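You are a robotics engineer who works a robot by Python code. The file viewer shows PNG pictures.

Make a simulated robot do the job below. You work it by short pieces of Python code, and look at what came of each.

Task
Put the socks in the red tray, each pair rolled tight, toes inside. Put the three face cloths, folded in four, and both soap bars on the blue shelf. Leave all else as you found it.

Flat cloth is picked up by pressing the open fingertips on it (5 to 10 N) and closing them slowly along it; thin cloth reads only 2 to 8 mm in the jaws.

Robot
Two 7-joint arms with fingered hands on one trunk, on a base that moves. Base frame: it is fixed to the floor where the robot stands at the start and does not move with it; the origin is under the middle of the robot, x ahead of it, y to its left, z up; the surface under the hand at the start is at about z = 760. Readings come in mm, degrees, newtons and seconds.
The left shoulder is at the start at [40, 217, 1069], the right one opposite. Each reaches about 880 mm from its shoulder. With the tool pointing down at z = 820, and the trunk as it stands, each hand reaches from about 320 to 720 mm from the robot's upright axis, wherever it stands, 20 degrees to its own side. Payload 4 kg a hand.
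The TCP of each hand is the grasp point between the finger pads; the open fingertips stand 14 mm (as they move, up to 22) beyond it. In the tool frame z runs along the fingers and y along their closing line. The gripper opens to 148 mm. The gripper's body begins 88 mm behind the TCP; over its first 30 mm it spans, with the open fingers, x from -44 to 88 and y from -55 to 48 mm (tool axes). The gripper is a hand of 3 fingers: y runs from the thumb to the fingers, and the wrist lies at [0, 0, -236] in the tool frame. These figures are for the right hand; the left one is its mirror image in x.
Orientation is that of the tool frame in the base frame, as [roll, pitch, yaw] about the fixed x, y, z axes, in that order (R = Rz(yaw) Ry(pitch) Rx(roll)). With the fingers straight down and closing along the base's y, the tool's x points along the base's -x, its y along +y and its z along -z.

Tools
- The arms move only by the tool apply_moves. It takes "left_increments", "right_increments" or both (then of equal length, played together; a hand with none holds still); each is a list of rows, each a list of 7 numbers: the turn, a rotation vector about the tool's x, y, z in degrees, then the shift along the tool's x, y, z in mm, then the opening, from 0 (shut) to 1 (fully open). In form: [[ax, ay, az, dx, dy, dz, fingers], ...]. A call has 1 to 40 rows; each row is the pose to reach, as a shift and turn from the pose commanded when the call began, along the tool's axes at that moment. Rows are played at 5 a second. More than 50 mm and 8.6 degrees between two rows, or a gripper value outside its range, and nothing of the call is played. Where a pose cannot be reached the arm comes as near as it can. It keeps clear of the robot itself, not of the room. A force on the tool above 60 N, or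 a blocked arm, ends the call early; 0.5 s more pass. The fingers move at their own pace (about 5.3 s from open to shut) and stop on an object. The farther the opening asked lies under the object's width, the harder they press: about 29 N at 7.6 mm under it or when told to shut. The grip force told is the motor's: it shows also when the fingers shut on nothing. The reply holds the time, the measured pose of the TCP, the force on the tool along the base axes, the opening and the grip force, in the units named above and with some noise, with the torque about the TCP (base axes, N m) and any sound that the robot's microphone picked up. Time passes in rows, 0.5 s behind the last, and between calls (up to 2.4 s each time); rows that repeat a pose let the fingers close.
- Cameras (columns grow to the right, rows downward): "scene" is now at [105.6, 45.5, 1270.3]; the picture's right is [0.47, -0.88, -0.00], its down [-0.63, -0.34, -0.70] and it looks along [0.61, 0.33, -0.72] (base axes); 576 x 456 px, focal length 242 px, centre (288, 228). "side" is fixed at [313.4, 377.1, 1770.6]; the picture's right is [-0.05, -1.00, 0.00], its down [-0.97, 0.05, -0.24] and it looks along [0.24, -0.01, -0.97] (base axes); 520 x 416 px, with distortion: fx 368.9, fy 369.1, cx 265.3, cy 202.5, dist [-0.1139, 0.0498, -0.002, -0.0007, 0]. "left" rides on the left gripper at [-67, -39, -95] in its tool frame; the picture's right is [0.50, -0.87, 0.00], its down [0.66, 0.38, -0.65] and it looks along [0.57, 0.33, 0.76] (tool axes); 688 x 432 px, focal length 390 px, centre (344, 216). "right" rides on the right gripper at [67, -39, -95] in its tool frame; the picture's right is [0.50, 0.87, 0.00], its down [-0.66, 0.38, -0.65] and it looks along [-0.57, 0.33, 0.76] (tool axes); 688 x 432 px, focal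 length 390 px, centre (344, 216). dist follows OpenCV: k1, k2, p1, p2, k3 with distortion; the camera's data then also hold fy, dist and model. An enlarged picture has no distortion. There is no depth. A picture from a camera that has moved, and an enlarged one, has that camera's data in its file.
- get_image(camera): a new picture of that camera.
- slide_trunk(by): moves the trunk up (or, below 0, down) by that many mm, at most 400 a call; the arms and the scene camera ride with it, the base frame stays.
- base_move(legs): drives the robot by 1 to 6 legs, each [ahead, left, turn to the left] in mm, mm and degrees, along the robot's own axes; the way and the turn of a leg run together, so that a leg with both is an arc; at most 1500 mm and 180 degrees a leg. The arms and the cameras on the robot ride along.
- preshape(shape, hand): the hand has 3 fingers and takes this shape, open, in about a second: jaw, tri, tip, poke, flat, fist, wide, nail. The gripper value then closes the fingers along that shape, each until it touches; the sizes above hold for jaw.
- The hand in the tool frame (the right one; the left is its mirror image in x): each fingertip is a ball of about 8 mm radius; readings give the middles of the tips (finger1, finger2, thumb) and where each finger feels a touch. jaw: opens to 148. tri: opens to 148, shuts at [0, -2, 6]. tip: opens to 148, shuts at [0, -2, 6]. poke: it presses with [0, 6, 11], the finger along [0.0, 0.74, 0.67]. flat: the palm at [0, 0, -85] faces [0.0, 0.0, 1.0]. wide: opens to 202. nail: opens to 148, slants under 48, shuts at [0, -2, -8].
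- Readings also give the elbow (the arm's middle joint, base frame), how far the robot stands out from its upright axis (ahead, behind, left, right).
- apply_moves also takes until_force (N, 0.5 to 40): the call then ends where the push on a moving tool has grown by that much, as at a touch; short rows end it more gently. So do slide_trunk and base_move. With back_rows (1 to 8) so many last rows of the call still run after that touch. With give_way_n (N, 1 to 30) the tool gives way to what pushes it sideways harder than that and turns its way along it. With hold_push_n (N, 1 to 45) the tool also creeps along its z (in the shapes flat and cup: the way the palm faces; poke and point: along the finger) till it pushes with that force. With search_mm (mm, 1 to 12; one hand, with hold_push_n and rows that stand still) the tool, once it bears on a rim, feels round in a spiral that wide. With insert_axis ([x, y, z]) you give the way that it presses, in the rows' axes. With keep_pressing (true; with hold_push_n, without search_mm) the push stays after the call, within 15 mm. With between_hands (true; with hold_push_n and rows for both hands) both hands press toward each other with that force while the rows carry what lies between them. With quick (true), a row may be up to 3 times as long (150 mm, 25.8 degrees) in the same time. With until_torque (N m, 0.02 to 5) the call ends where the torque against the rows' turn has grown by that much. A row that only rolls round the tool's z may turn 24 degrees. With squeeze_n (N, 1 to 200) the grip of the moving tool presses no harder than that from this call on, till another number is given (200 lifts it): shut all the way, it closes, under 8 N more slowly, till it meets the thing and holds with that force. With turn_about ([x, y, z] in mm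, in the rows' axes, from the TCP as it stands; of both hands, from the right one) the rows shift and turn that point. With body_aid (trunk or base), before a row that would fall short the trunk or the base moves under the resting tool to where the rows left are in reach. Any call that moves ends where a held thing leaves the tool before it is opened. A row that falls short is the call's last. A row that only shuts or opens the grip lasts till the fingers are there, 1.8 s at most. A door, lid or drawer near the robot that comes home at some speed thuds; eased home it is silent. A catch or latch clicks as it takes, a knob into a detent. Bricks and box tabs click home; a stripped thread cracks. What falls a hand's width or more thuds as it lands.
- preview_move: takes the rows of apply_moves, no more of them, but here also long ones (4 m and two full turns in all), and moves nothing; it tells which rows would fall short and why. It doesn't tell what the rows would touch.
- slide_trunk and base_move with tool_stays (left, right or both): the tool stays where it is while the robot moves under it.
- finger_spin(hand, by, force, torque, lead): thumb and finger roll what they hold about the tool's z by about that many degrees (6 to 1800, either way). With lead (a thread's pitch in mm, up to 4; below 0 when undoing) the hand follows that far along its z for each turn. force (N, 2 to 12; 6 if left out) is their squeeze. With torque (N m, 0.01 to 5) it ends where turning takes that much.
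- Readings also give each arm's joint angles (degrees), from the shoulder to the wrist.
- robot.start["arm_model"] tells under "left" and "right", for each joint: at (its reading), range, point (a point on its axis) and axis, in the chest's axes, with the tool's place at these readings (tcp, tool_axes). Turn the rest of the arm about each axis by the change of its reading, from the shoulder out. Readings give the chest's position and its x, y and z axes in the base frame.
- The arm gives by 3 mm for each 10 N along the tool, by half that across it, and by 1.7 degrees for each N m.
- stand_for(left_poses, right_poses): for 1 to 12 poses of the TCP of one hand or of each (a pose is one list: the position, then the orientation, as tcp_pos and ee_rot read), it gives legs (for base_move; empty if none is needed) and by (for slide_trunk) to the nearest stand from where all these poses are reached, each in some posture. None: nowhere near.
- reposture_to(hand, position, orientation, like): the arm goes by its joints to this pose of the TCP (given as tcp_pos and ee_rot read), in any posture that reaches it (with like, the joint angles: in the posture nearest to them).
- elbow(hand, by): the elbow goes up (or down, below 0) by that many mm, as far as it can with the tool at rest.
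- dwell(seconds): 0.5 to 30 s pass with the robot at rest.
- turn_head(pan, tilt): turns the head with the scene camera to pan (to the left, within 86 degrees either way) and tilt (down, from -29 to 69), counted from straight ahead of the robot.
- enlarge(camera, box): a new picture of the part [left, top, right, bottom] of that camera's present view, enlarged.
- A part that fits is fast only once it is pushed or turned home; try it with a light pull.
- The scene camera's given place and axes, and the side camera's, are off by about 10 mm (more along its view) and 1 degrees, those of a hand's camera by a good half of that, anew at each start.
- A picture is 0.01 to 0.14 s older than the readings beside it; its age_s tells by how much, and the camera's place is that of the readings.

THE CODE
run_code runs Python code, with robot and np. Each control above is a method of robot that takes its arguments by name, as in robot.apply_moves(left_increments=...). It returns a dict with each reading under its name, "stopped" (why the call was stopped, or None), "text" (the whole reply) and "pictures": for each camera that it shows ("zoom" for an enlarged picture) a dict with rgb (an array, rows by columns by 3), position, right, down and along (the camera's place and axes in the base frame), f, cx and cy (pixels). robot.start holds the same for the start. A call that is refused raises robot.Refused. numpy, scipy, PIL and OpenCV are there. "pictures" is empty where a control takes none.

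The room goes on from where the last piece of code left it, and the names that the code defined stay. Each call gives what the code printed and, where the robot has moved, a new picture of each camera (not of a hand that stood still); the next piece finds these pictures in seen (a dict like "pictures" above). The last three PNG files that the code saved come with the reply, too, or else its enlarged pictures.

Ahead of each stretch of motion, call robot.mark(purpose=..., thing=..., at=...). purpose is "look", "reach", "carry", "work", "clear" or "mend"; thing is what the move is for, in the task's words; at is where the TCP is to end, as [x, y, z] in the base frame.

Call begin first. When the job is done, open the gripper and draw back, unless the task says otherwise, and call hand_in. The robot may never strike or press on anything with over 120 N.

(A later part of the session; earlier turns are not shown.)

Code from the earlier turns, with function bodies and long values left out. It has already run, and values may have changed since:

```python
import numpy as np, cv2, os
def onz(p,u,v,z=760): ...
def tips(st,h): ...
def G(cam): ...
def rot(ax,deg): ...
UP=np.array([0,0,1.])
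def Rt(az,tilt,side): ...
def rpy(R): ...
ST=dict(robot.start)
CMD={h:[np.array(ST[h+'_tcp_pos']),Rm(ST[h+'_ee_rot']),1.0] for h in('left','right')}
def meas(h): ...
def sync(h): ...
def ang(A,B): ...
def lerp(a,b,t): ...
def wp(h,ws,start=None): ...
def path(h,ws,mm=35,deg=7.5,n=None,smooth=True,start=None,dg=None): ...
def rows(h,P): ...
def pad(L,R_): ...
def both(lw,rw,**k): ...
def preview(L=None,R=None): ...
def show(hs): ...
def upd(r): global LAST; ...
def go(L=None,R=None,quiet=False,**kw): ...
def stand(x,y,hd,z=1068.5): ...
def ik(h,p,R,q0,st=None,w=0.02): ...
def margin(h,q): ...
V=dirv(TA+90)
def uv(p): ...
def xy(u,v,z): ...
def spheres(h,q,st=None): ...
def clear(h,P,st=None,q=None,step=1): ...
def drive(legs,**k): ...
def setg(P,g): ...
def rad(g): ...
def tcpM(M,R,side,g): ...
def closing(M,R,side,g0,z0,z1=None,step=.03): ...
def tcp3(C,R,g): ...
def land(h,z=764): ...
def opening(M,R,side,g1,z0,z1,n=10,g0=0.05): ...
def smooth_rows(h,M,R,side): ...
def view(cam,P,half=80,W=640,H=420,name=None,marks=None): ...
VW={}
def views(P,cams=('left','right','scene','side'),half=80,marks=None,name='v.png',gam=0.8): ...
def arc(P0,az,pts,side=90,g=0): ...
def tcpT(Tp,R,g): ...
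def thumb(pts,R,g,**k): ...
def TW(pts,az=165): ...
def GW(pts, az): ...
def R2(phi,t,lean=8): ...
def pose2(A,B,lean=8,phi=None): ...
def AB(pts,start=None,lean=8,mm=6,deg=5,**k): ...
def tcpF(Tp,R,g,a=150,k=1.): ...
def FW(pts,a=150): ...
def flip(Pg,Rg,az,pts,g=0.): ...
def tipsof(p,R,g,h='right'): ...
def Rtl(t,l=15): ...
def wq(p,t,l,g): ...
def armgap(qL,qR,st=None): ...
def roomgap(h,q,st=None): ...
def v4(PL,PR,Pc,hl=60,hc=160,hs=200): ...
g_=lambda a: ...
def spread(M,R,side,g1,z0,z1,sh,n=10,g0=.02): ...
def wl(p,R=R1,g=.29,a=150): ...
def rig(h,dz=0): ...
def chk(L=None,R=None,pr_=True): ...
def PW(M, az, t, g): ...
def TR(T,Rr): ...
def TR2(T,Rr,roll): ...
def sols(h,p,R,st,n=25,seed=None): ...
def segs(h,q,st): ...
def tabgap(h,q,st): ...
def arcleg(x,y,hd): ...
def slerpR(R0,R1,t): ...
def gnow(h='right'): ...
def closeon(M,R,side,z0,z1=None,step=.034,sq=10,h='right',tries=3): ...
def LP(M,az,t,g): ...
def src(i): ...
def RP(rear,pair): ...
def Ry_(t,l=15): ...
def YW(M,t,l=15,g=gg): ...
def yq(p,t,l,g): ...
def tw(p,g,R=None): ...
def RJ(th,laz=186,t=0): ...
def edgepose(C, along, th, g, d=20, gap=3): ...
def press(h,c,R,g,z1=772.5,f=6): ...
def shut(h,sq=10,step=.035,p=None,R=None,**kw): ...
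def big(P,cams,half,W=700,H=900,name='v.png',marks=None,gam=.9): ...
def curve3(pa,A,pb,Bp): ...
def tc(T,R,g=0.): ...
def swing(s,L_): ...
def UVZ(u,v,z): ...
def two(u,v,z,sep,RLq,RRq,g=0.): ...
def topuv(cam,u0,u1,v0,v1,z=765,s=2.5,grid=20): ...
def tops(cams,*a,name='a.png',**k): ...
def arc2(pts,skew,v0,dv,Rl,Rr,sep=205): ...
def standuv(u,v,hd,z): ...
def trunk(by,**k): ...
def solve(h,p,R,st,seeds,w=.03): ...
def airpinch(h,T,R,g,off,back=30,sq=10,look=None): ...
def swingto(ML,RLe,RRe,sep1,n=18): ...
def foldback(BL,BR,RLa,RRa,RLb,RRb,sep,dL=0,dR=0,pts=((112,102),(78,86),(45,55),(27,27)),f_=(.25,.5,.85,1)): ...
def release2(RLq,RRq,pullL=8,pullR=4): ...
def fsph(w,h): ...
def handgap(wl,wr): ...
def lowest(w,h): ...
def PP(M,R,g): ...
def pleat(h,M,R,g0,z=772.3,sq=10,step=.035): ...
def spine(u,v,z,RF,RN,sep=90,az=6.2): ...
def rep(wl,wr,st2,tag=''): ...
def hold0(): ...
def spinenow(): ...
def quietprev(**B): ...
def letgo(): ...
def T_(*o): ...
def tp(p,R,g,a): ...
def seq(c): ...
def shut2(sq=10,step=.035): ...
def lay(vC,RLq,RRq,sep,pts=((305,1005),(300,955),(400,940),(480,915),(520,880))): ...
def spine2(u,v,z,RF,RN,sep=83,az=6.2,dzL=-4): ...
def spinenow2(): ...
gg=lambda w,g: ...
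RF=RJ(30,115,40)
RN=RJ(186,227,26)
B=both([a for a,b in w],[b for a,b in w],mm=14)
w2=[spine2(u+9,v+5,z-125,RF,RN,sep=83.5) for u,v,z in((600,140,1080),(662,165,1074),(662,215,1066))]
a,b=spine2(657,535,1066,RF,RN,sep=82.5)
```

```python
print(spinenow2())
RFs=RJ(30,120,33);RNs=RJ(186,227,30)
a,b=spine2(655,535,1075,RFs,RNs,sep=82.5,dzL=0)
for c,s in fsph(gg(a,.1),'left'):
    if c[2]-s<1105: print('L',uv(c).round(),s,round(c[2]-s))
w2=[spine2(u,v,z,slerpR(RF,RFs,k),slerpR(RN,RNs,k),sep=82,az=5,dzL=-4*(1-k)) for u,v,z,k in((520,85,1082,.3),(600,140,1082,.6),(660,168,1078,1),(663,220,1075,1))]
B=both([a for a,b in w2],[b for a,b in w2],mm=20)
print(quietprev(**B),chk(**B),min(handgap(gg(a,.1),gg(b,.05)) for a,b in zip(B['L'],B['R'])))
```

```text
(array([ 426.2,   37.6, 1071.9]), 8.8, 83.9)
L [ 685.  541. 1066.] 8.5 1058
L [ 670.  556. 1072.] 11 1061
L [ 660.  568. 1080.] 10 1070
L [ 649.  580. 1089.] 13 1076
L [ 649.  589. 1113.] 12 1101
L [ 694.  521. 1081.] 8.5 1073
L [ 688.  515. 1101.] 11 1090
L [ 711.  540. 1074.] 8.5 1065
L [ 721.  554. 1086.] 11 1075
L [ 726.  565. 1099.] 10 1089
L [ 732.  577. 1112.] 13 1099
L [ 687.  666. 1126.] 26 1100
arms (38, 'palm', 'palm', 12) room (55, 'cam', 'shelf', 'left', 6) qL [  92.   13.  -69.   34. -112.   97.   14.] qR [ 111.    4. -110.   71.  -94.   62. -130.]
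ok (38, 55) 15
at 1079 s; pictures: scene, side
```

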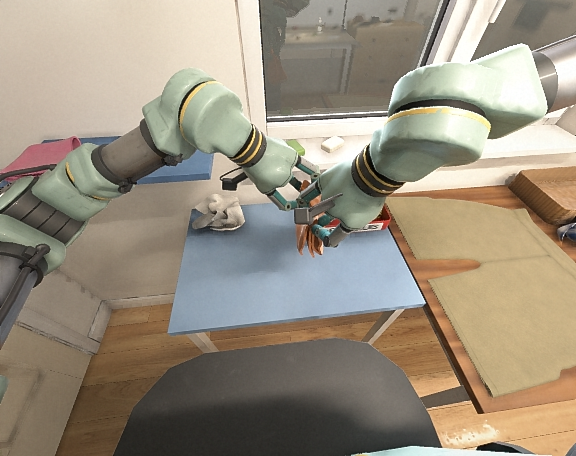

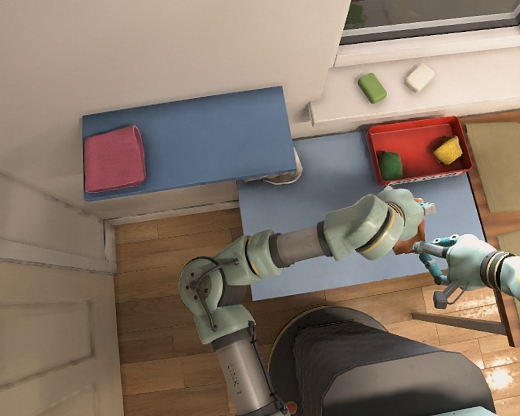

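```python
w2=[spine2(u,v,z,slerpR(RF,RFs,k),slerpR(RN,RNs,k),sep=82,az=5,dzL=-4*(1-k)) for u,v,z,k in((520,85,1082,.3),(600,140,1082,.6),(661,168,1077,1),(664,220,1072,1))]
B=both([a for a,b in w2],[b for a,b in w2],mm=20)
robot.mark(purpose='carry',thing='orange face cloth',at=[float(x) for x in PP(UVZ(614,535,1072),RNs,.08)[0]])
r=go(**B);print(spinenow2())
tops(('side',),560,810,100,400,z=1060,s=3)
```

```text
["left joints allow a turn about the tool's z of: [180.0, -160.0]", "right joints allow a turn about the tool's z of: [330.0, -40.0]"]
t 1082.3
left pos [677.9, 298.4, 1076.7] rot [179.5, -33.5, -59.9] F [-4.2, 1.2, 0.6] w 19.1 gF 9.9 q [92.5, 14.2, -70.2, 35.1, -110.5, 95.9, 15.3] err [1.9 2.3 0.9] 0.7
   tips [[666.6, 303.1, 1066.2], [678.2, 284.0, 1079.4], [689.9, 303.2, 1073.6]] {}
right pos [586.7, 286.6, 1074.3] rot [156.7, -18.9, 99.9] F [4.1, -0.6, 0.6] w 13.6 gF 10.4 q [110.7, 4.3, -109.1, 72.5, -95.1, 62.4, -128.9] err [-0.3  2.2 -0.3] 0.3
   tips [[593.7, 298.8, 1076.1], [594.1, 278.7, 1069.4], [579.2, 287.1, 1068.4]] {}
(array([ 664. ,  222.4, 1072.9]), 5.4, 84.7)
at 1084 s; pictures: scene, right, left, side, a.png
```

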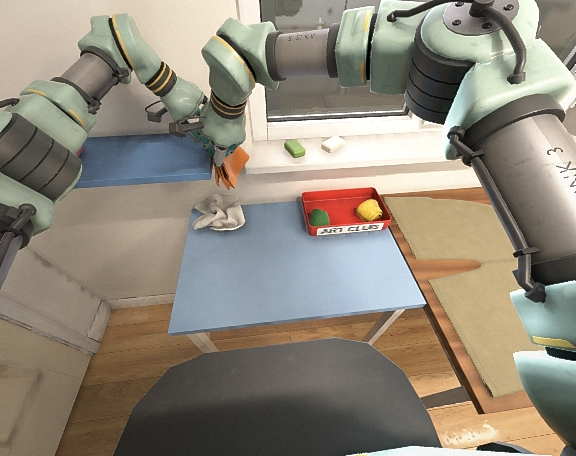

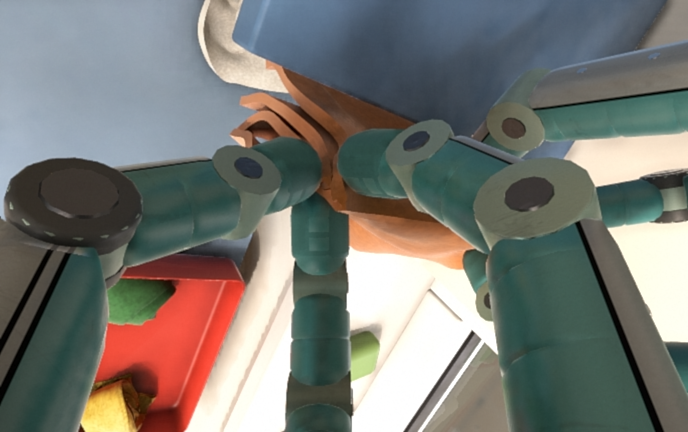

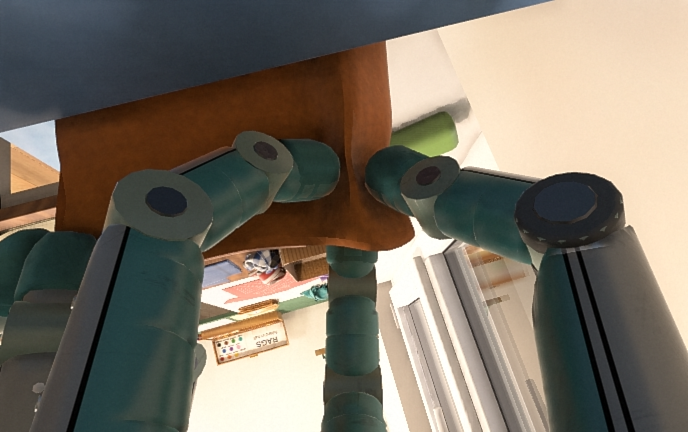

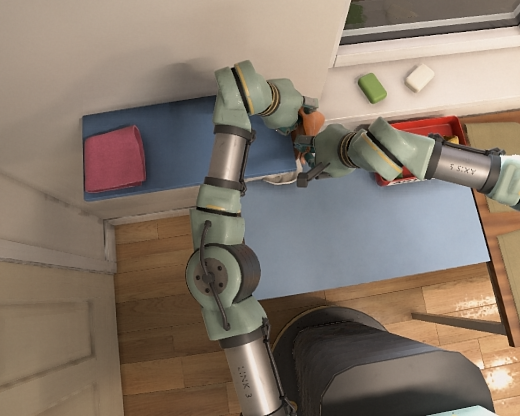

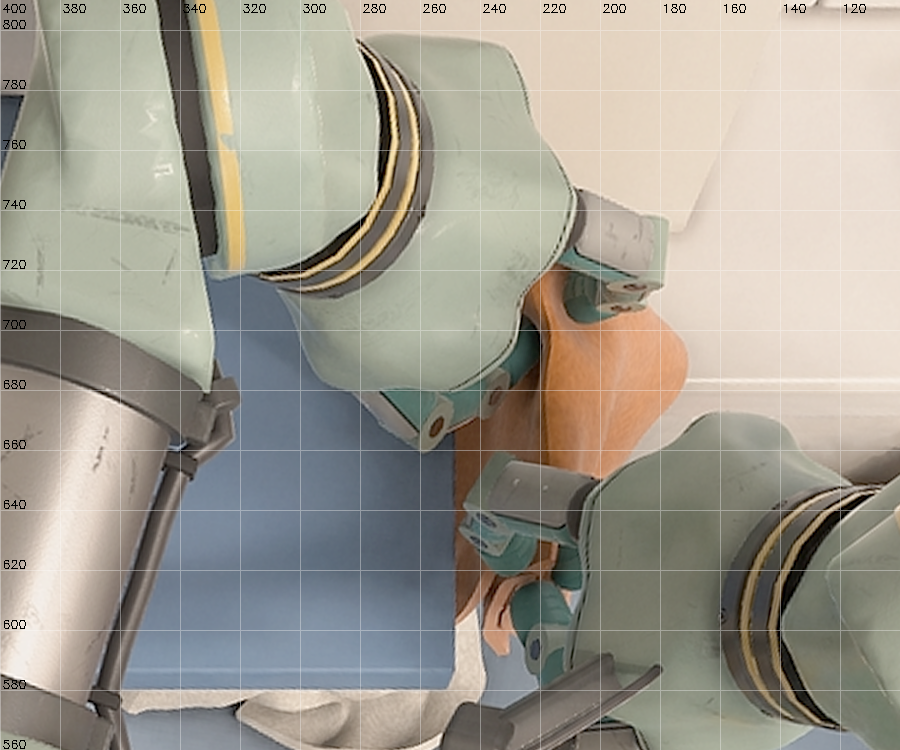

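```python
a,b=spine2(664,250,1071,RFs,RNs,sep=79,az=5.5,dzL=0)
B=both([a],[b],mm=12);r=go(**B,quiet=True);show(['left','right']);s=spinenow2();print(s)
d=533-s[0][1]
drive([[-10,float(d),0]]);hold0();show(['left','right']);print(spinenow2())
tops(('side',),560,810,380,720,z=1055,s=3)
```

```text
left pos [673.8, 327.8, 1075.2] rot [179.7, -33.5, -59.9] F [-2.3, 0.8, 1.1] w 19.1 gF 10.0 q [92.3, 17.2, -70.5, 35.9, -109.9, 97.0, 12.6] err [2.6 1.6 0.4] 0.6
   tips [[662.5, 332.5, 1064.7], [674.1, 313.4, 1077.9], [685.8, 332.7, 1072.1]] {}
right pos [584.5, 316.1, 1073.9] rot [156.7, -18.9, 99.9] F [1.7, -1.7, 0.0] w 13.6 gF 10.6 q [109.9, -0.4, -108.6, 67.3, -94.5, 63.4, -129.7] err [-0.8  2.   0.3] 0.3
   tips [[591.5, 328.3, 1075.7], [590.9, 307.2, 1068.2], [577.0, 316.6, 1068.0]] {}
(array([ 663.7,  251.7, 1071.8]), 5.8, 83.4)
None [-72.6, 396.7, 5.8] [-64.2, 400.7, 1194.2]
left pos [635.7, 598.8, 1075.1] rot [-179.9, -33.4, -60.3] F [-1.6, 1.2, 1.7] w 18.8 gF 10.6 q [92.2, 17.7, -70.5, 37.2, -110.0, 96.6, 13.4] err [0. 0. 0.] 0.0
   tips [[627.1, 602.8, 1064.3], [636.0, 584.4, 1077.7], [647.7, 603.6, 1072.1]] {}
right pos [547.1, 587.3, 1073.4] rot [156.7, -19.0, 99.8] F [2.0, -0.2, 0.2] w 13.6 gF 10.2 q [109.9, -0.3, -108.6, 67.3, -94.6, 63.3, -129.6] err [0. 0. 0.] 0.0
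   tips [[554.1, 599.5, 1075.2], [554.3, 579.4, 1068.4], [539.6, 587.9, 1067.5]] {}
(array([ 656.1,  525.4, 1071.6]), 5.2, 83.1)
at 1088 s; pictures: scene, right, left, side, a.png
```

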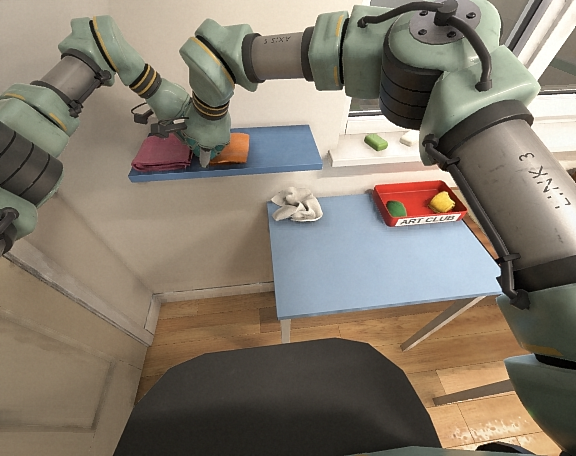

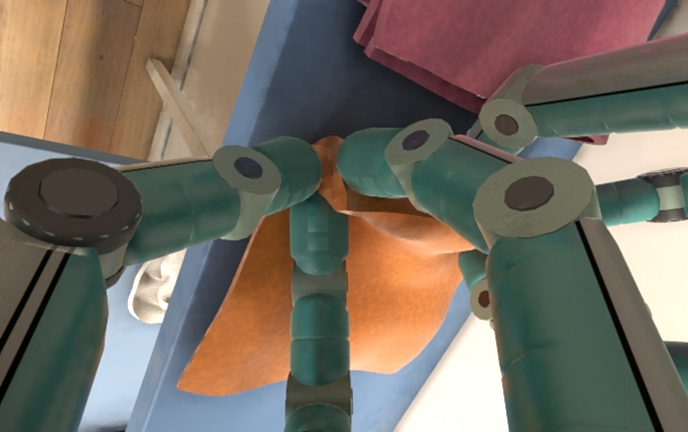

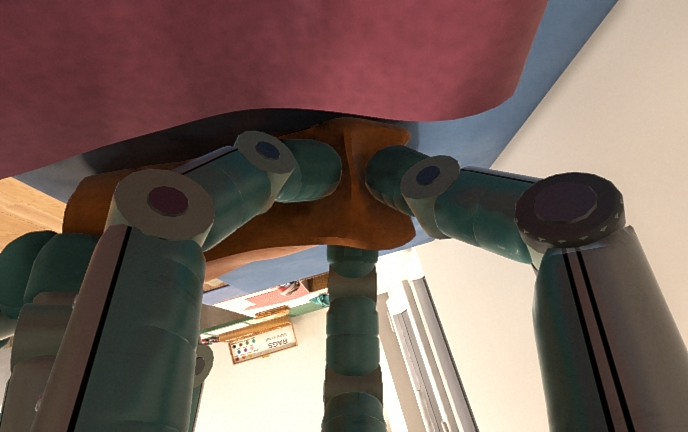

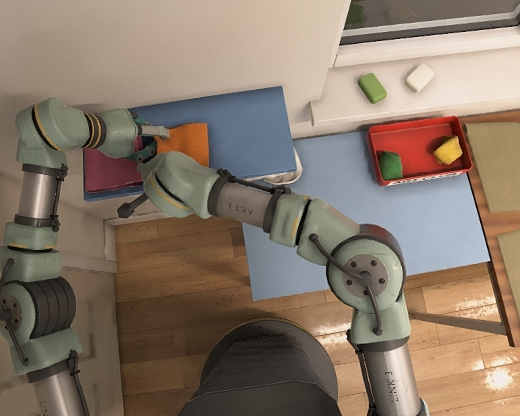

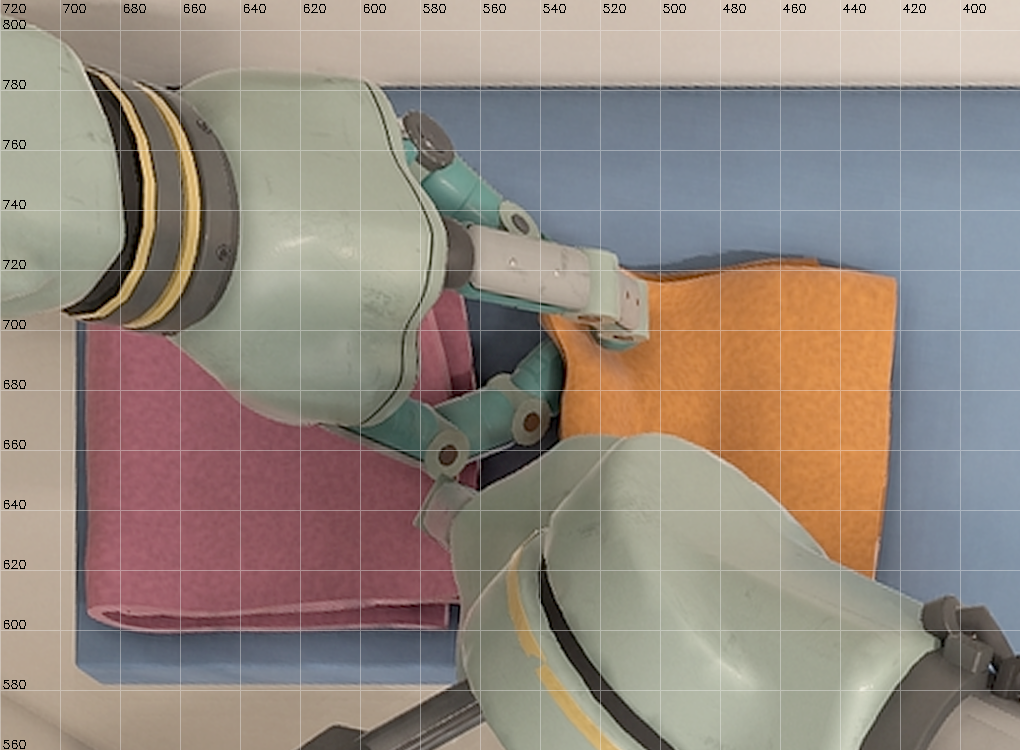

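```python
def letgo2(dv0=7):
    mN=tips(ST,'right')[:2].mean(0);Rl,Rr=CMD['left'][1].copy(),CMD['right'][1].copy();pl=CMD['left'][0].copy()
    b0=PP(mN,Rr,.08)[0]-CMD['right'][0]
    def L(du,dv,dz,g): return (pl+UVZ(du,dv,dz),Rl,g)
    def R_(du,dv,dz,g): w=PP(mN+UVZ(du,dv,dz),Rr,max(g,.08));return (w[0]-b0,Rr,g)
    d=dv0
    lw=[L(0,d,-1,0),L(0,d,0,.13),L(0,d,6,.23),L(0,d+12,26,.27),L(-25,d+25,70,.3)]
    rw=[R_(0,d,-5,0),R_(-1,d+1,-3,.1),R_(-3,d+2,0,.2),R_(-14,d+6,18,.24),R_(-70,-5,60,.28)]
    return both(lw,rw,mm=11,deg=6,dg=.036,smooth=False)
B=letgo2()
def boxgap(w,h,lo,hi):
    return round(min(np.linalg.norm(np.maximum(np.maximum(np.array(lo)-uv(c),uv(c)-np.array(hi)),0))-s for c,s in fsph(gg(w,max(w[2],.09)),h)),1)
print([boxgap(w,'left',(600,564,1036),(740,696,1060)) for w in B['L']])
print([boxgap(w,'right',(600,564,1036),(740,696,1060)) for w in B['R']])
print([handgap(a,b) for a,b in zip(B['L'],B['R'])],quietprev(**B),chk(**B))
print(T_((G('left'),515,92),(G('side'),146,127)))
```

```text
[np.float64(3.2), np.float64(3.4), np.float64(3.5), np.float64(2.7), np.float64(1.6), np.float64(1.2), np.float64(1.0), np.float64(2.8), np.float64(10.0), np.float64(16.6), np.float64(24.1), np.float64(32.1), np.float64(40.4), np.float64(48.8), np.float64(57.2)]
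[np.float64(12.8), np.float64(12.8), np.float64(12.8), np.float64(12.1), np.float64(11.5), np.float64(11.4), np.float64(16.2), np.float64(24.7), np.float64(32.4), np.float64(40.7), np.float64(49.8), np.float64(59.4), np.float64(69.4), np.float64(79.5), np.float64(89.8)]
arms (33, 'fore', 'cam', 7) room (55, 'cam', 'shelf', 'left', 0) qL [  98.   23.  -72.   42. -110.  104.   13.] qR [ 119.    4. -107.   85.  -96.   66. -117.]
[18, 17, 16, 16, 16, 18, 19, 22, 31, 41, 47, 53, 58, 64, 69] ok (33, 55)
(array([ 670.7,  630. , 1065.5]), array([ 734.8,  553.9, 1065.5]), [9.5, 9.5])
at 1088 s; pictures: scene, side
```

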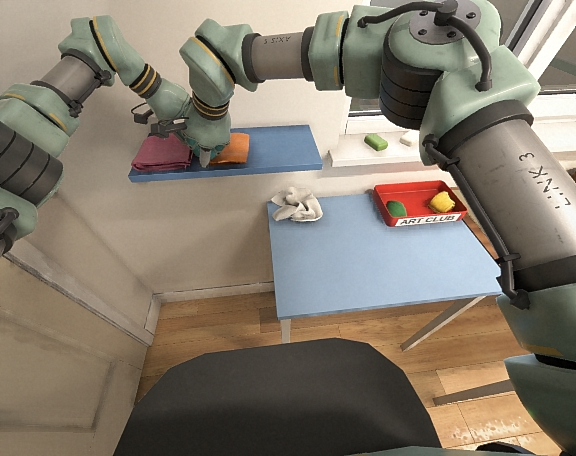

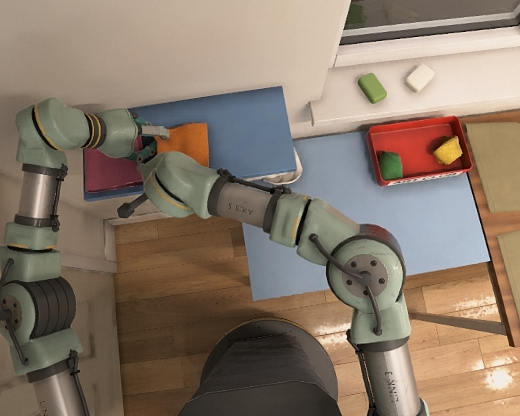

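```python
def letgo2(dv0=7):
    mN=tips(ST,'right')[:2].mean(0);Rl,Rr=CMD['left'][1].copy(),CMD['right'][1].copy();pl=CMD['left'][0].copy()
    b0=PP(mN,Rr,.08)[0]-CMD['right'][0]
    def L(du,dv,dz,g): return (pl+UVZ(du,dv,dz),Rl,g)
    def R_(du,dv,dz,g): w=PP(mN+UVZ(du,dv,dz),Rr,max(g,.08));return (w[0]-b0,Rr,g)
    d=dv0
    lw=[L(0,d,-1,0),L(0,d,1,.13),L(0,d+2,8,.23),L(0,d+20,26,.27),L(-25,d+28,70,.3)]
    rw=[R_(0,d,-5,0),R_(-1,d+1,-3,.1),R_(-3,d+2,0,.2),R_(-14,d+6,18,.24),R_(-70,-5,60,.28)]
    return both(lw,rw,mm=11,deg=6,dg=.036,smooth=False)
B=letgo2(6)
print(min(boxgap(w,'left',(600,564,1036),(740,696,1060)) for w in B['L']))
robot.mark(purpose='clear',thing='orange face cloth',at=[float(x) for x in B['R'][-1][0]])
r=go(**B)
views(UVZ(660,490,1045),cams=('right','left','scene','side'),half=120)
```

```text
2.1
["left joints allow a turn about the tool's z of: [180.0, -160.0]", "right joints allow a turn about the tool's z of: [320.0, -50.0]"]
t 1092.1
left pos [604.8, 628.4, 1145.7] rot [-179.9, -33.4, -60.3] F [0.1, 0.8, 0.8] w 43.8 gF 0.0 q [98.3, 24.3, -71.8, 45.4, -109.6, 103.7, 15.3] err [-2.4 -1.5  0.6] 0.0
   tips [[582.6, 636.1, 1125.9], [604.2, 599.3, 1154.7], [632.5, 639.7, 1140.7]] {}
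right pos [470.8, 572.8, 1130.6] rot [156.7, -19.0, 99.8] F [0.2, 0.1, 0.0] w 41.2 gF 0.0 q [119.9, 5.0, -106.3, 86.3, -96.2, 65.8, -116.3] err [-0.4 -1.8 -0. ] 0.0
   tips [[481.4, 598.8, 1139.1], [490.8, 552.1, 1123.1], [446.4, 574.3, 1115.0]] {}
at 1092 s; pictures: scene, right, left, side, v.png
```

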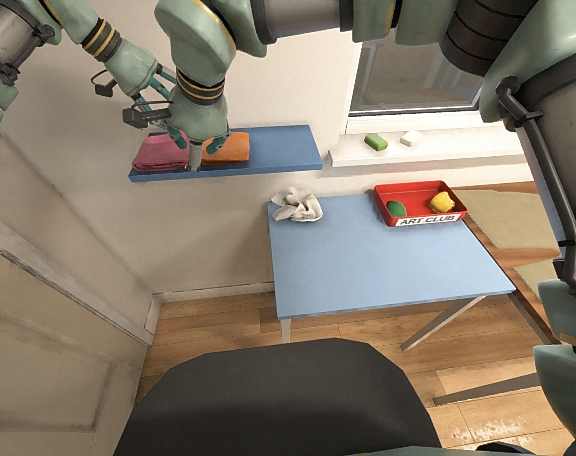

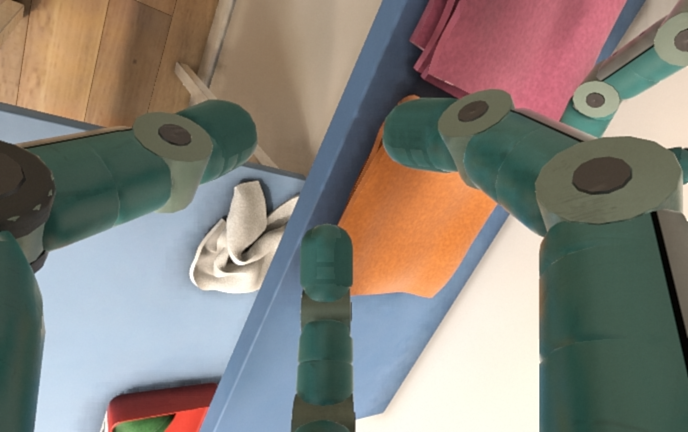

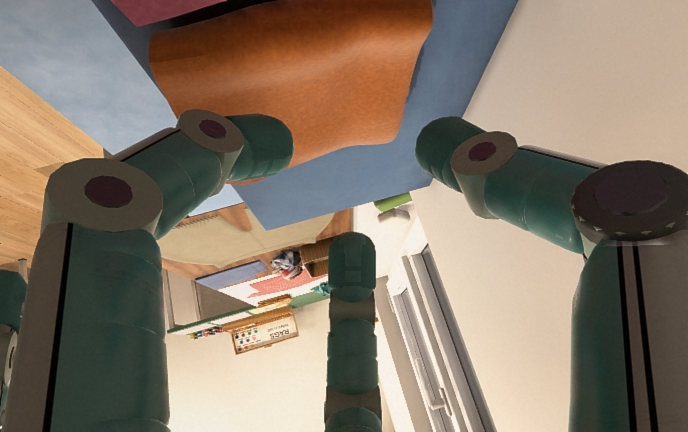

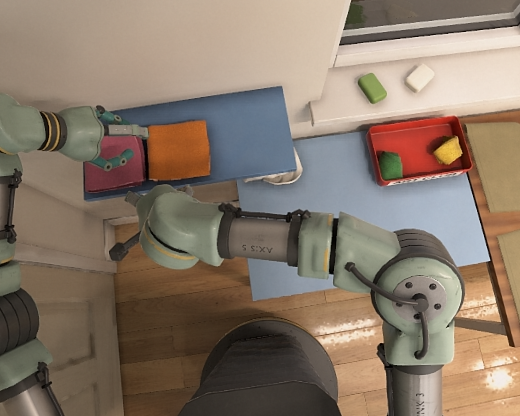

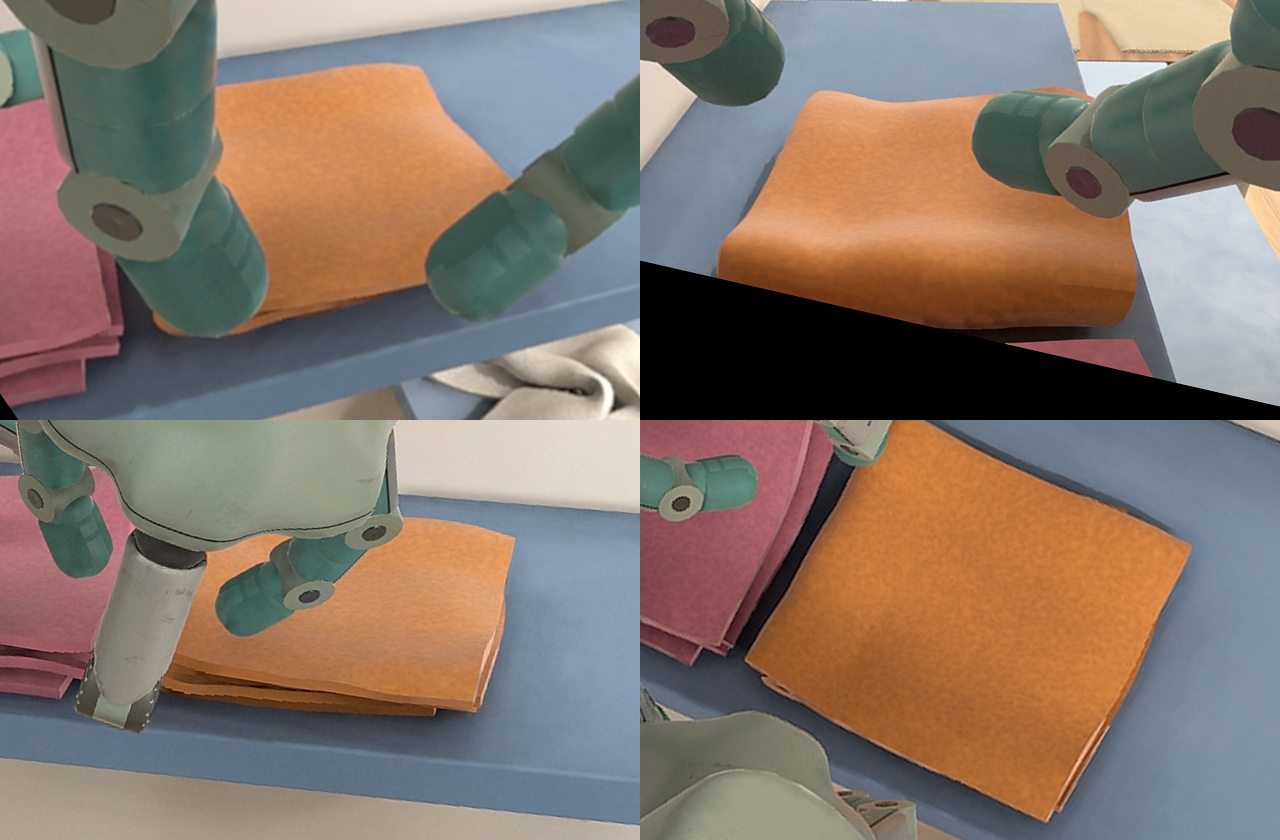

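```python
tops(('side',),560,810,230,720,z=1052,s=2.5,name='a.png')
big(UVZ(700,300,775),('scene','right'),110,W=900,H=800,name='b.png')
```

```text
at 1092 s; pictures: a.png, b.png
```

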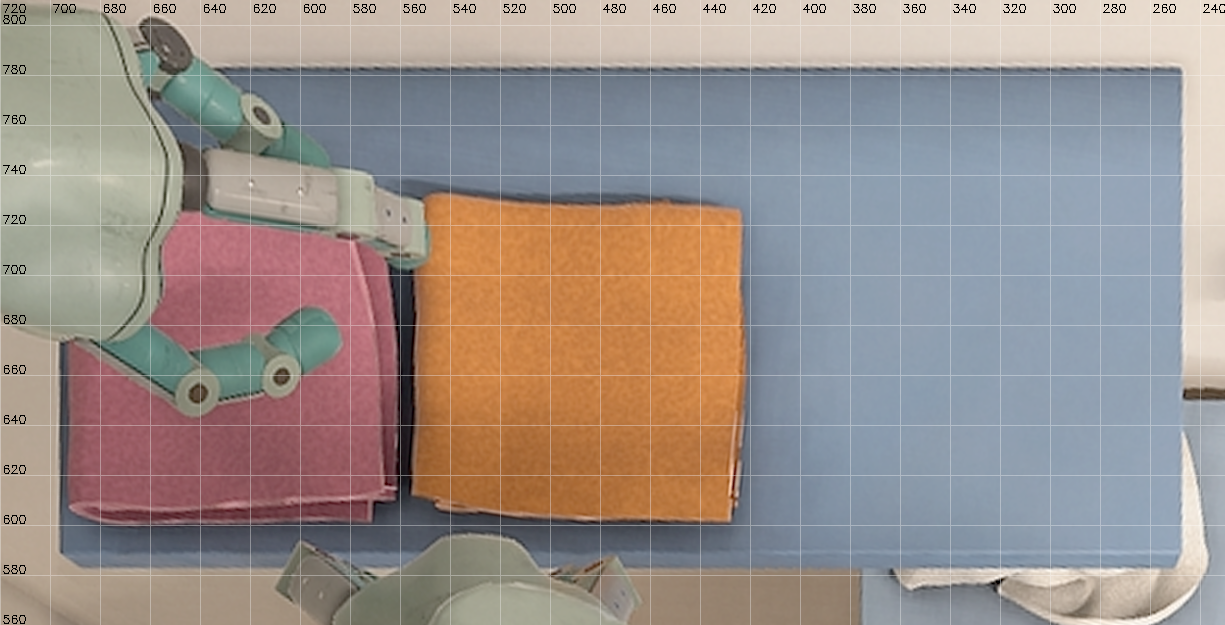

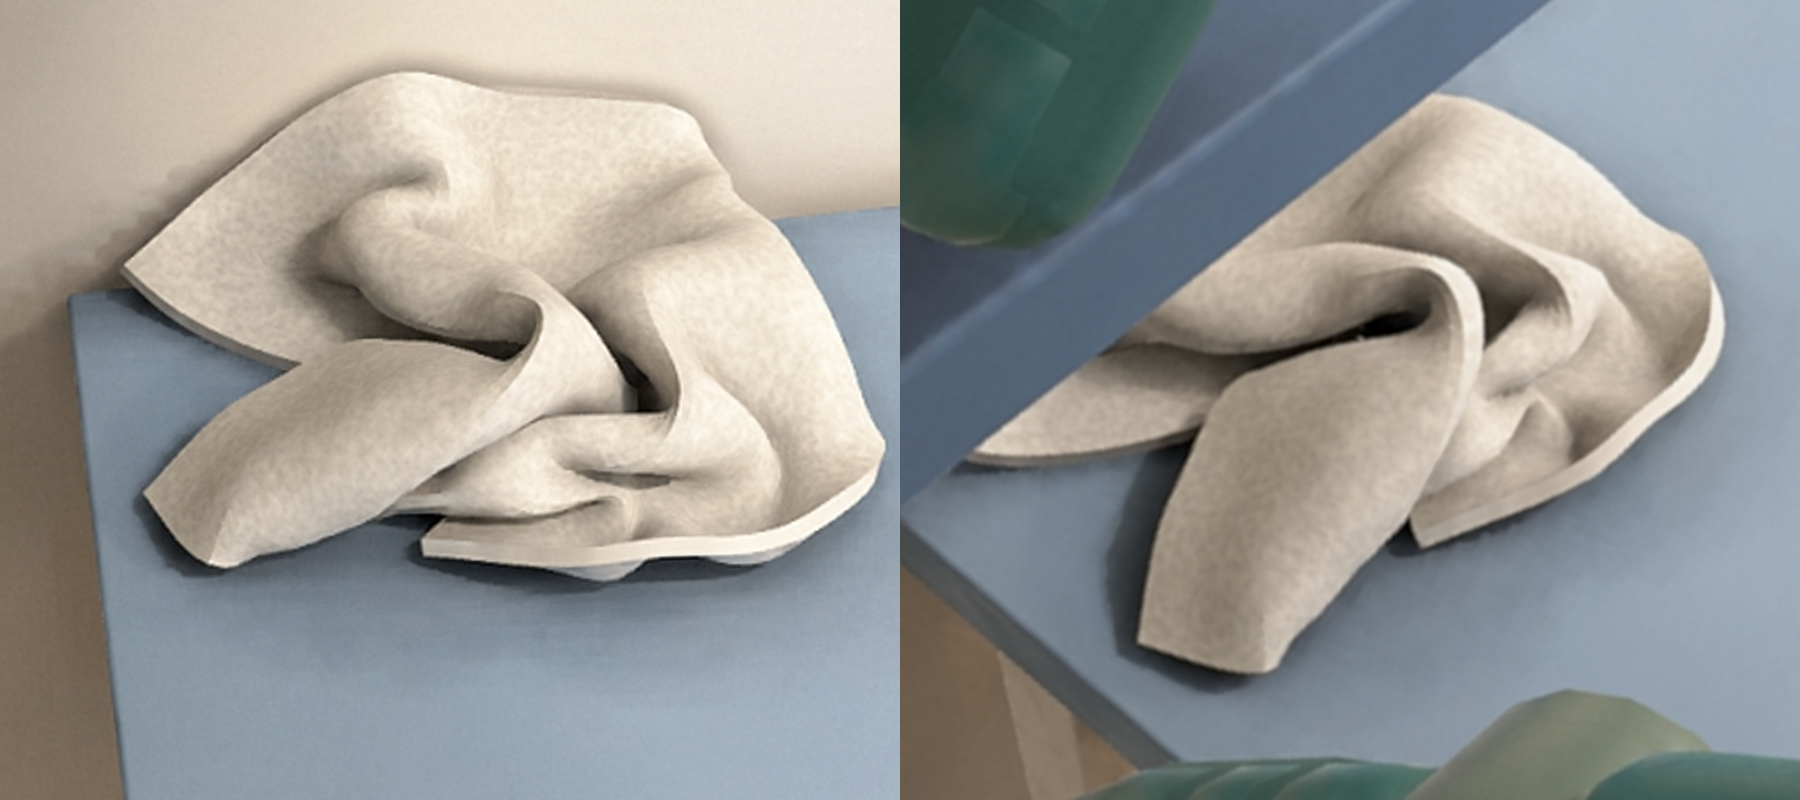

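```python
tops(('side','scene'),700,880,-180,80,z=968,s=3.5,grid=10,name='a.png')
big(UVZ(795,-45,955),('scene','side'),100,W=900,H=600,name='b.png')
```

```text
at 1092 s; pictures: a.png, b.png
```

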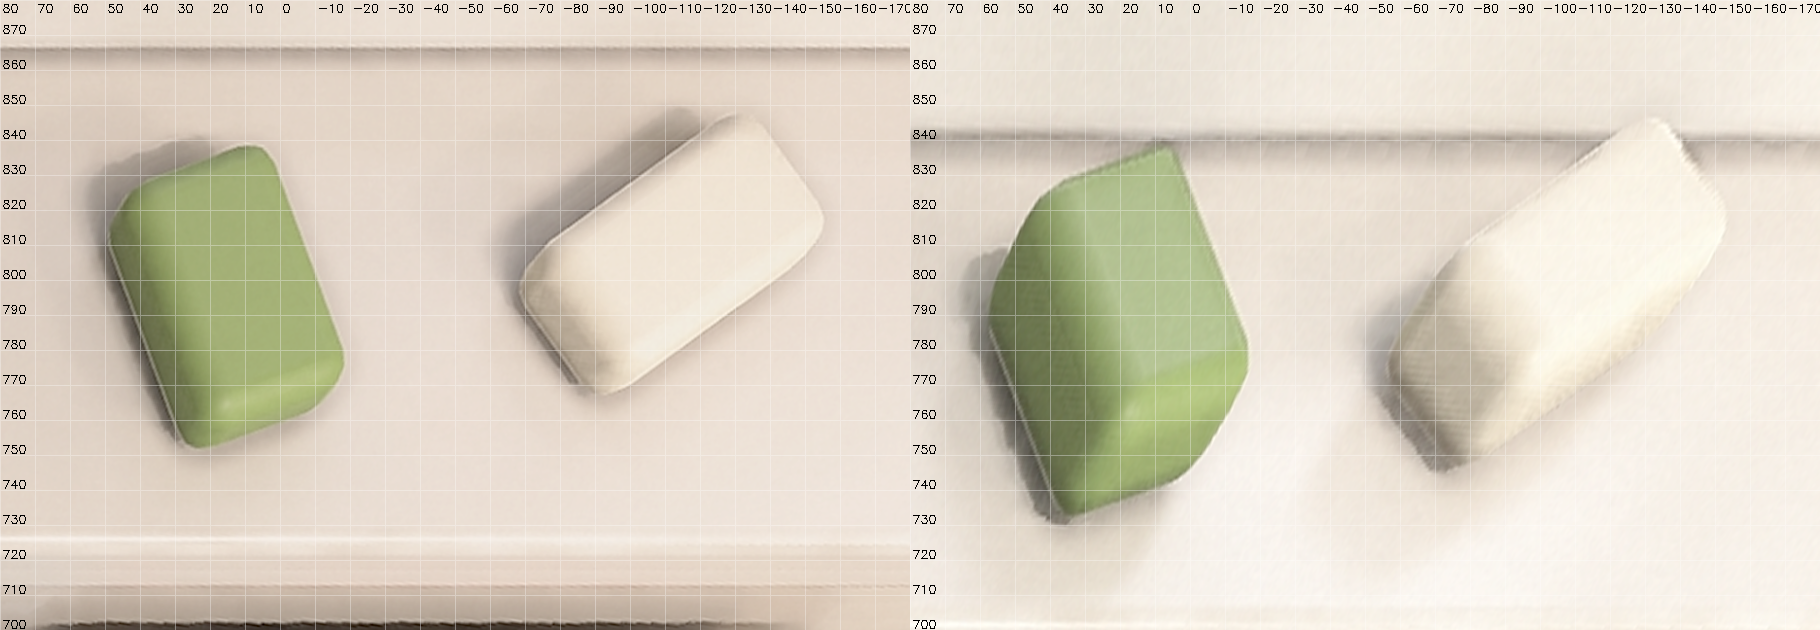

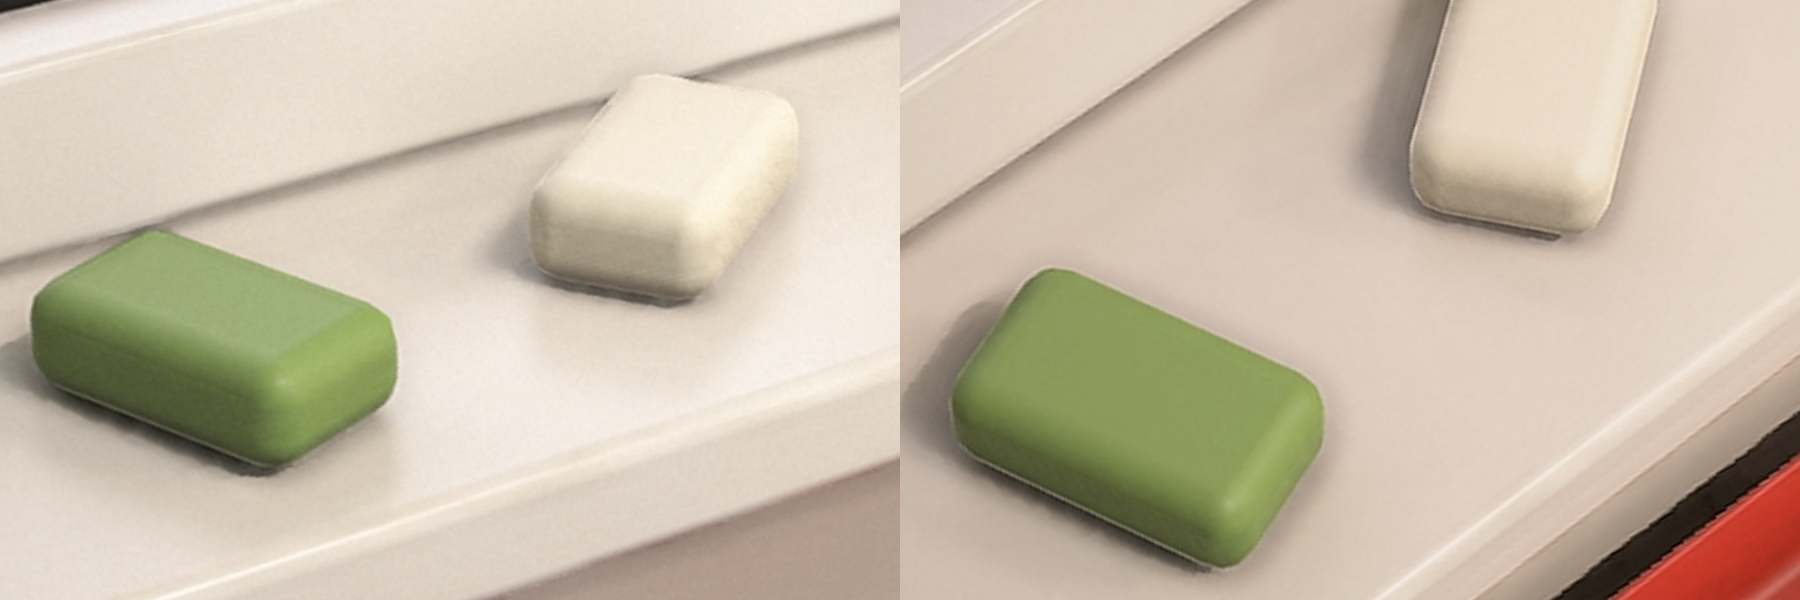

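```python
big(UVZ(700,300,775),('scene','right'),110,W=900,H=800,name='b.png')
s_,r_=VW['scene'],VW['right']
for n,a,b in(('W1',(145,495),(238,642)),('fold',(215,565),(372,672)),('W2',(423,543),(519,535)),('W3',(125,268),(70,455)),('curl',(882,445),(815,285)),('pk',(620,497),(638,395)),('arch',(530,297),(545,268))):
    print(n,T_((s_,*a),(r_,*b)))
print('edge');
for X,e in curve3(s_,[(480,545),(560,550),(640,545),(720,538),(790,522),(845,490)],r_,[(519,535),(600,505),(680,470),(740,420),(800,370),(820,330)]): print(uv(X).round(),e)
for px in((560,530),(660,520),(720,515),(790,490),(800,440),(790,350)):
    print(px,[uv(onz(s_,*px,z)).round()[:2] for z in(766,775,785)])
tops(('scene','right'),600,800,170,400,z=770,s=3.5,grid=20,name='a.png')
```

```text
W1 (array([651.9, 449.4, 757.1]), array([696.6, 376.4, 757.1]), [0.2, 0.2])
fold (array([622.8, 432.3, 762.6]), array([665.8, 362.5, 762.6]), [0.6, 0.6])
W2 (array([628.6, 381.9, 762.4]), array([666.2, 311.8, 762.4]), [0.4, 0.4])
W3 (array([708.8, 454.3, 778.7]), array([753.7, 375.1, 778.7]), [1.3, 1.3])
curl (array([636.3, 274. , 775.2]), array([662.2, 203.7, 775.2]), [5.6, 5.6])
pk (array([638.5, 333.5, 766.1]), array([670.8, 262.6, 766.1]), [0.9, 0.9])
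arch (array([651.2, 355.7, 821.1]), array([685.8, 283.3, 821.1]), [0.1, 0.1])
edge
[657. 300. 769.] [0.0, 0.0]
[647. 282. 776.] [0.0, 0.0]
[644. 264. 777.] [0.0, 0.0]
[643. 245. 778.] [0.0, 0.0]
[645. 228. 778.] [0.0, 0.0]
[652. 215. 774.] [4.5, 4.5]
(560, 530) [array([662., 279.]), array([654., 281.]), array([645., 283.])]
(660, 520) [array([661., 255.]), array([653., 257.]), array([644., 259.])]
(720, 515) [array([660., 241.]), array([652., 243.]), array([643., 245.])]
(790, 490) [array([666., 222.]), array([658., 225.]), array([649., 227.])]
(800, 440) [array([682., 216.]), array([673., 219.]), array([664., 221.])]
(790, 350) [array([713., 211.]), array([704., 214.]), array([694., 217.])]
at 1092 s; pictures: b.png, a.png
```

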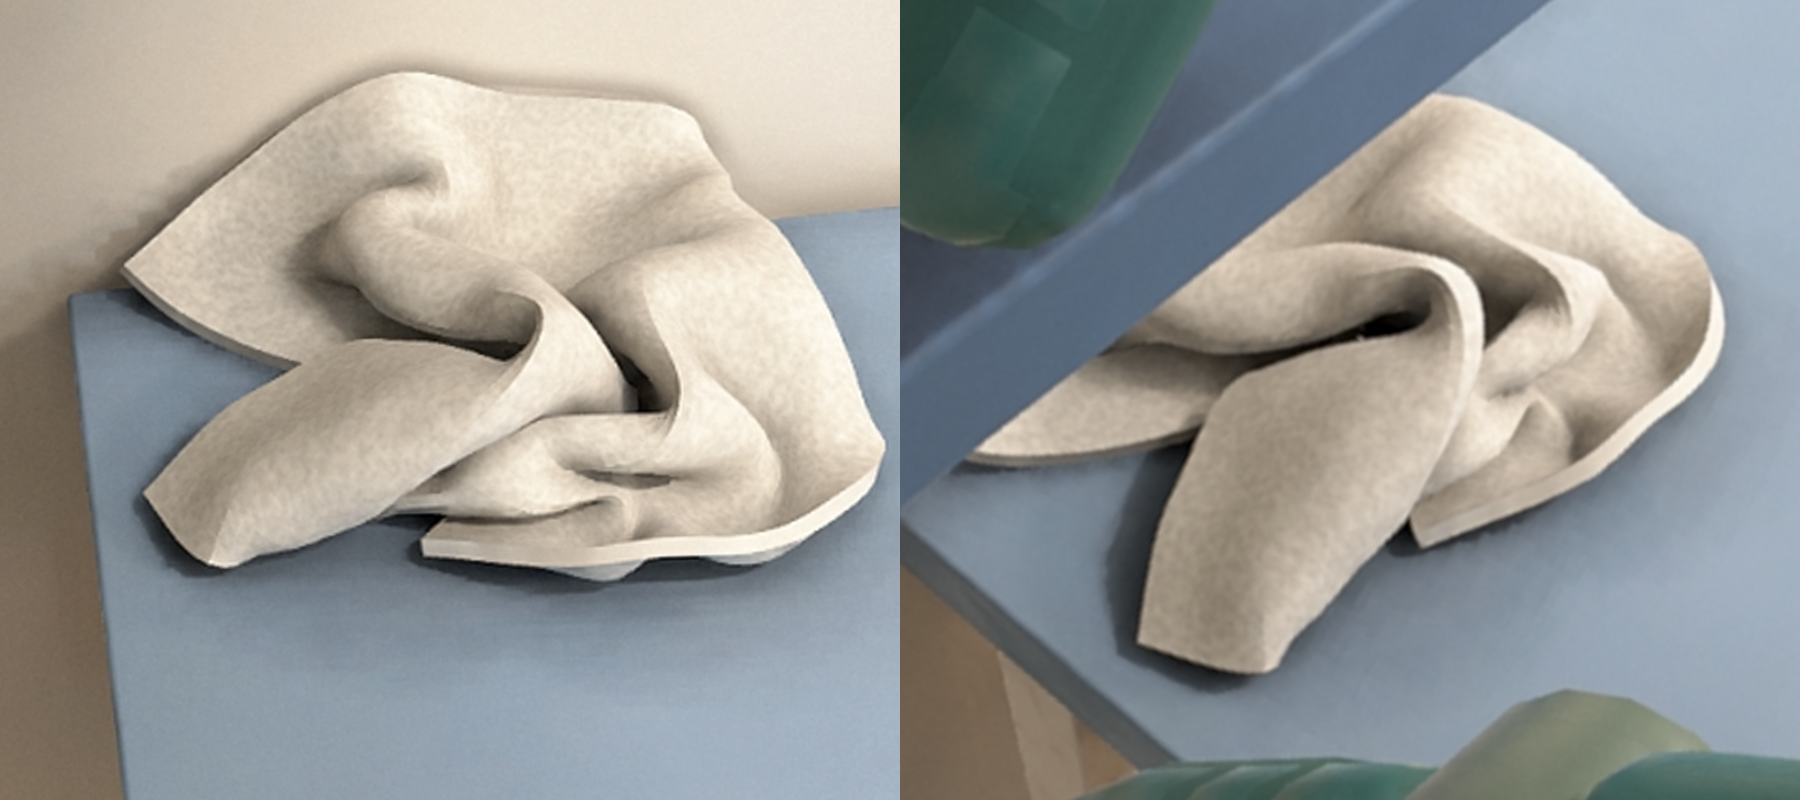

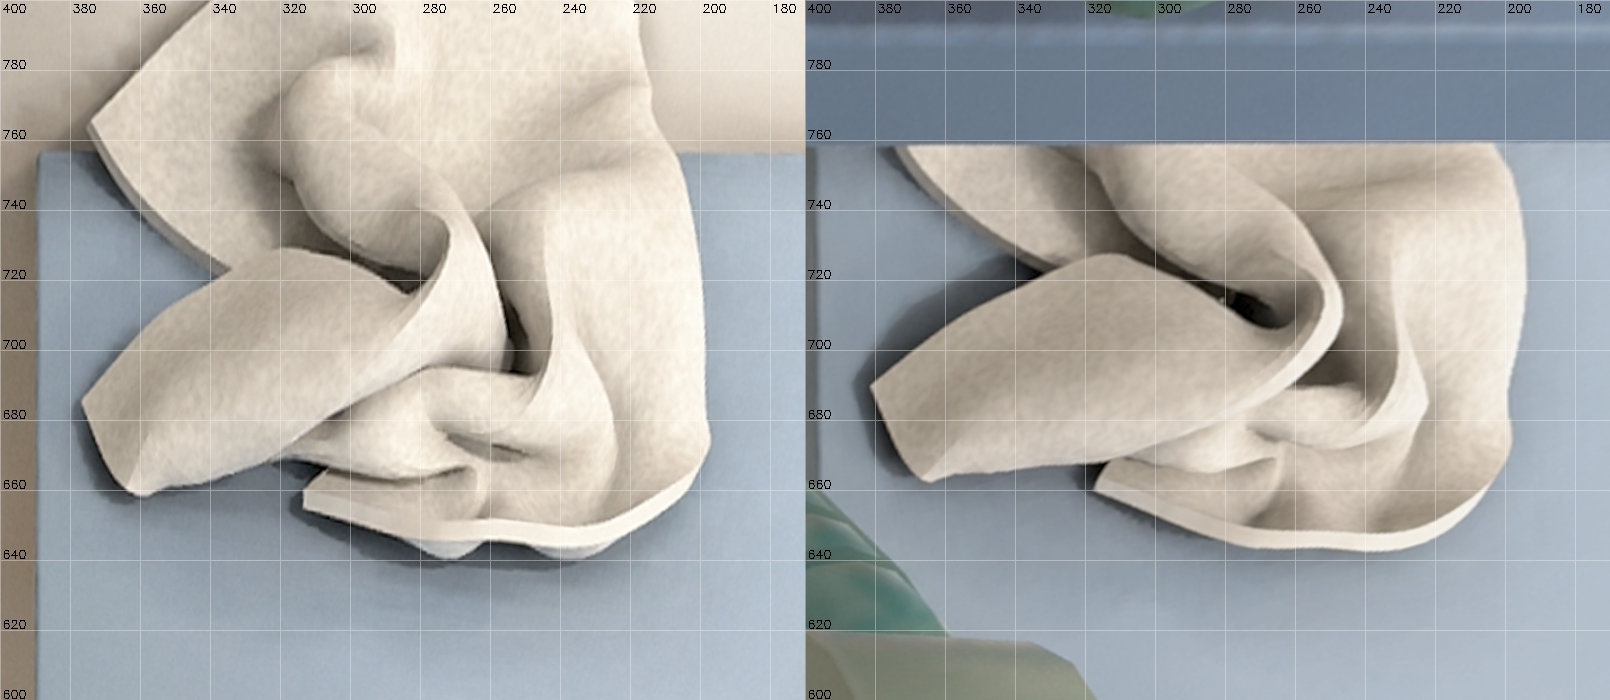

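```python
x,y,hd=ST['robot x, y, heading'];print(uv([x,y,0]))
t=UVZ(-18,125,0);leg=arcleg(t[0],t[1],6.0);print(leg)
robot.mark(purpose='reach',thing='white face cloth',at=[float(v) for v in CMD['right'][0]-V*278])
drive([leg]);show(['left','right'])
```

```text
[-29.33201558 402.22044063   0.        ]
[np.float64(12.8), np.float64(-277.2), 0.2]
None [-28.4, 127.3, 6.0] [-23.6, 125.9, 1194.1]
left pos [645.5, 354.2, 1145.7] rot [-179.8, -33.3, -60.2] F [-0.2, 1.5, 1.5] w 44.1 gF 0.1 q [98.3, 24.2, -71.8, 45.4, -109.6, 103.7, 15.3] err [0. 0. 0.] 0.0
   tips [[623.3, 361.9, 1125.9], [645.0, 325.1, 1154.6], [673.2, 365.6, 1140.7]] {}
right pos [511.7, 298.5, 1130.8] rot [156.7, -19.1, 99.9] F [0.0, -0.4, 0.1] w 41.2 gF 0.0 q [119.9, 5.1, -106.3, 86.4, -96.2, 65.7, -116.3] err [0. 0. 0.] 0.0
   tips [[523.2, 324.6, 1140.0], [531.7, 277.9, 1123.3], [487.3, 300.0, 1115.2]] {}
at 1095 s; pictures: scene, right, left, side
```

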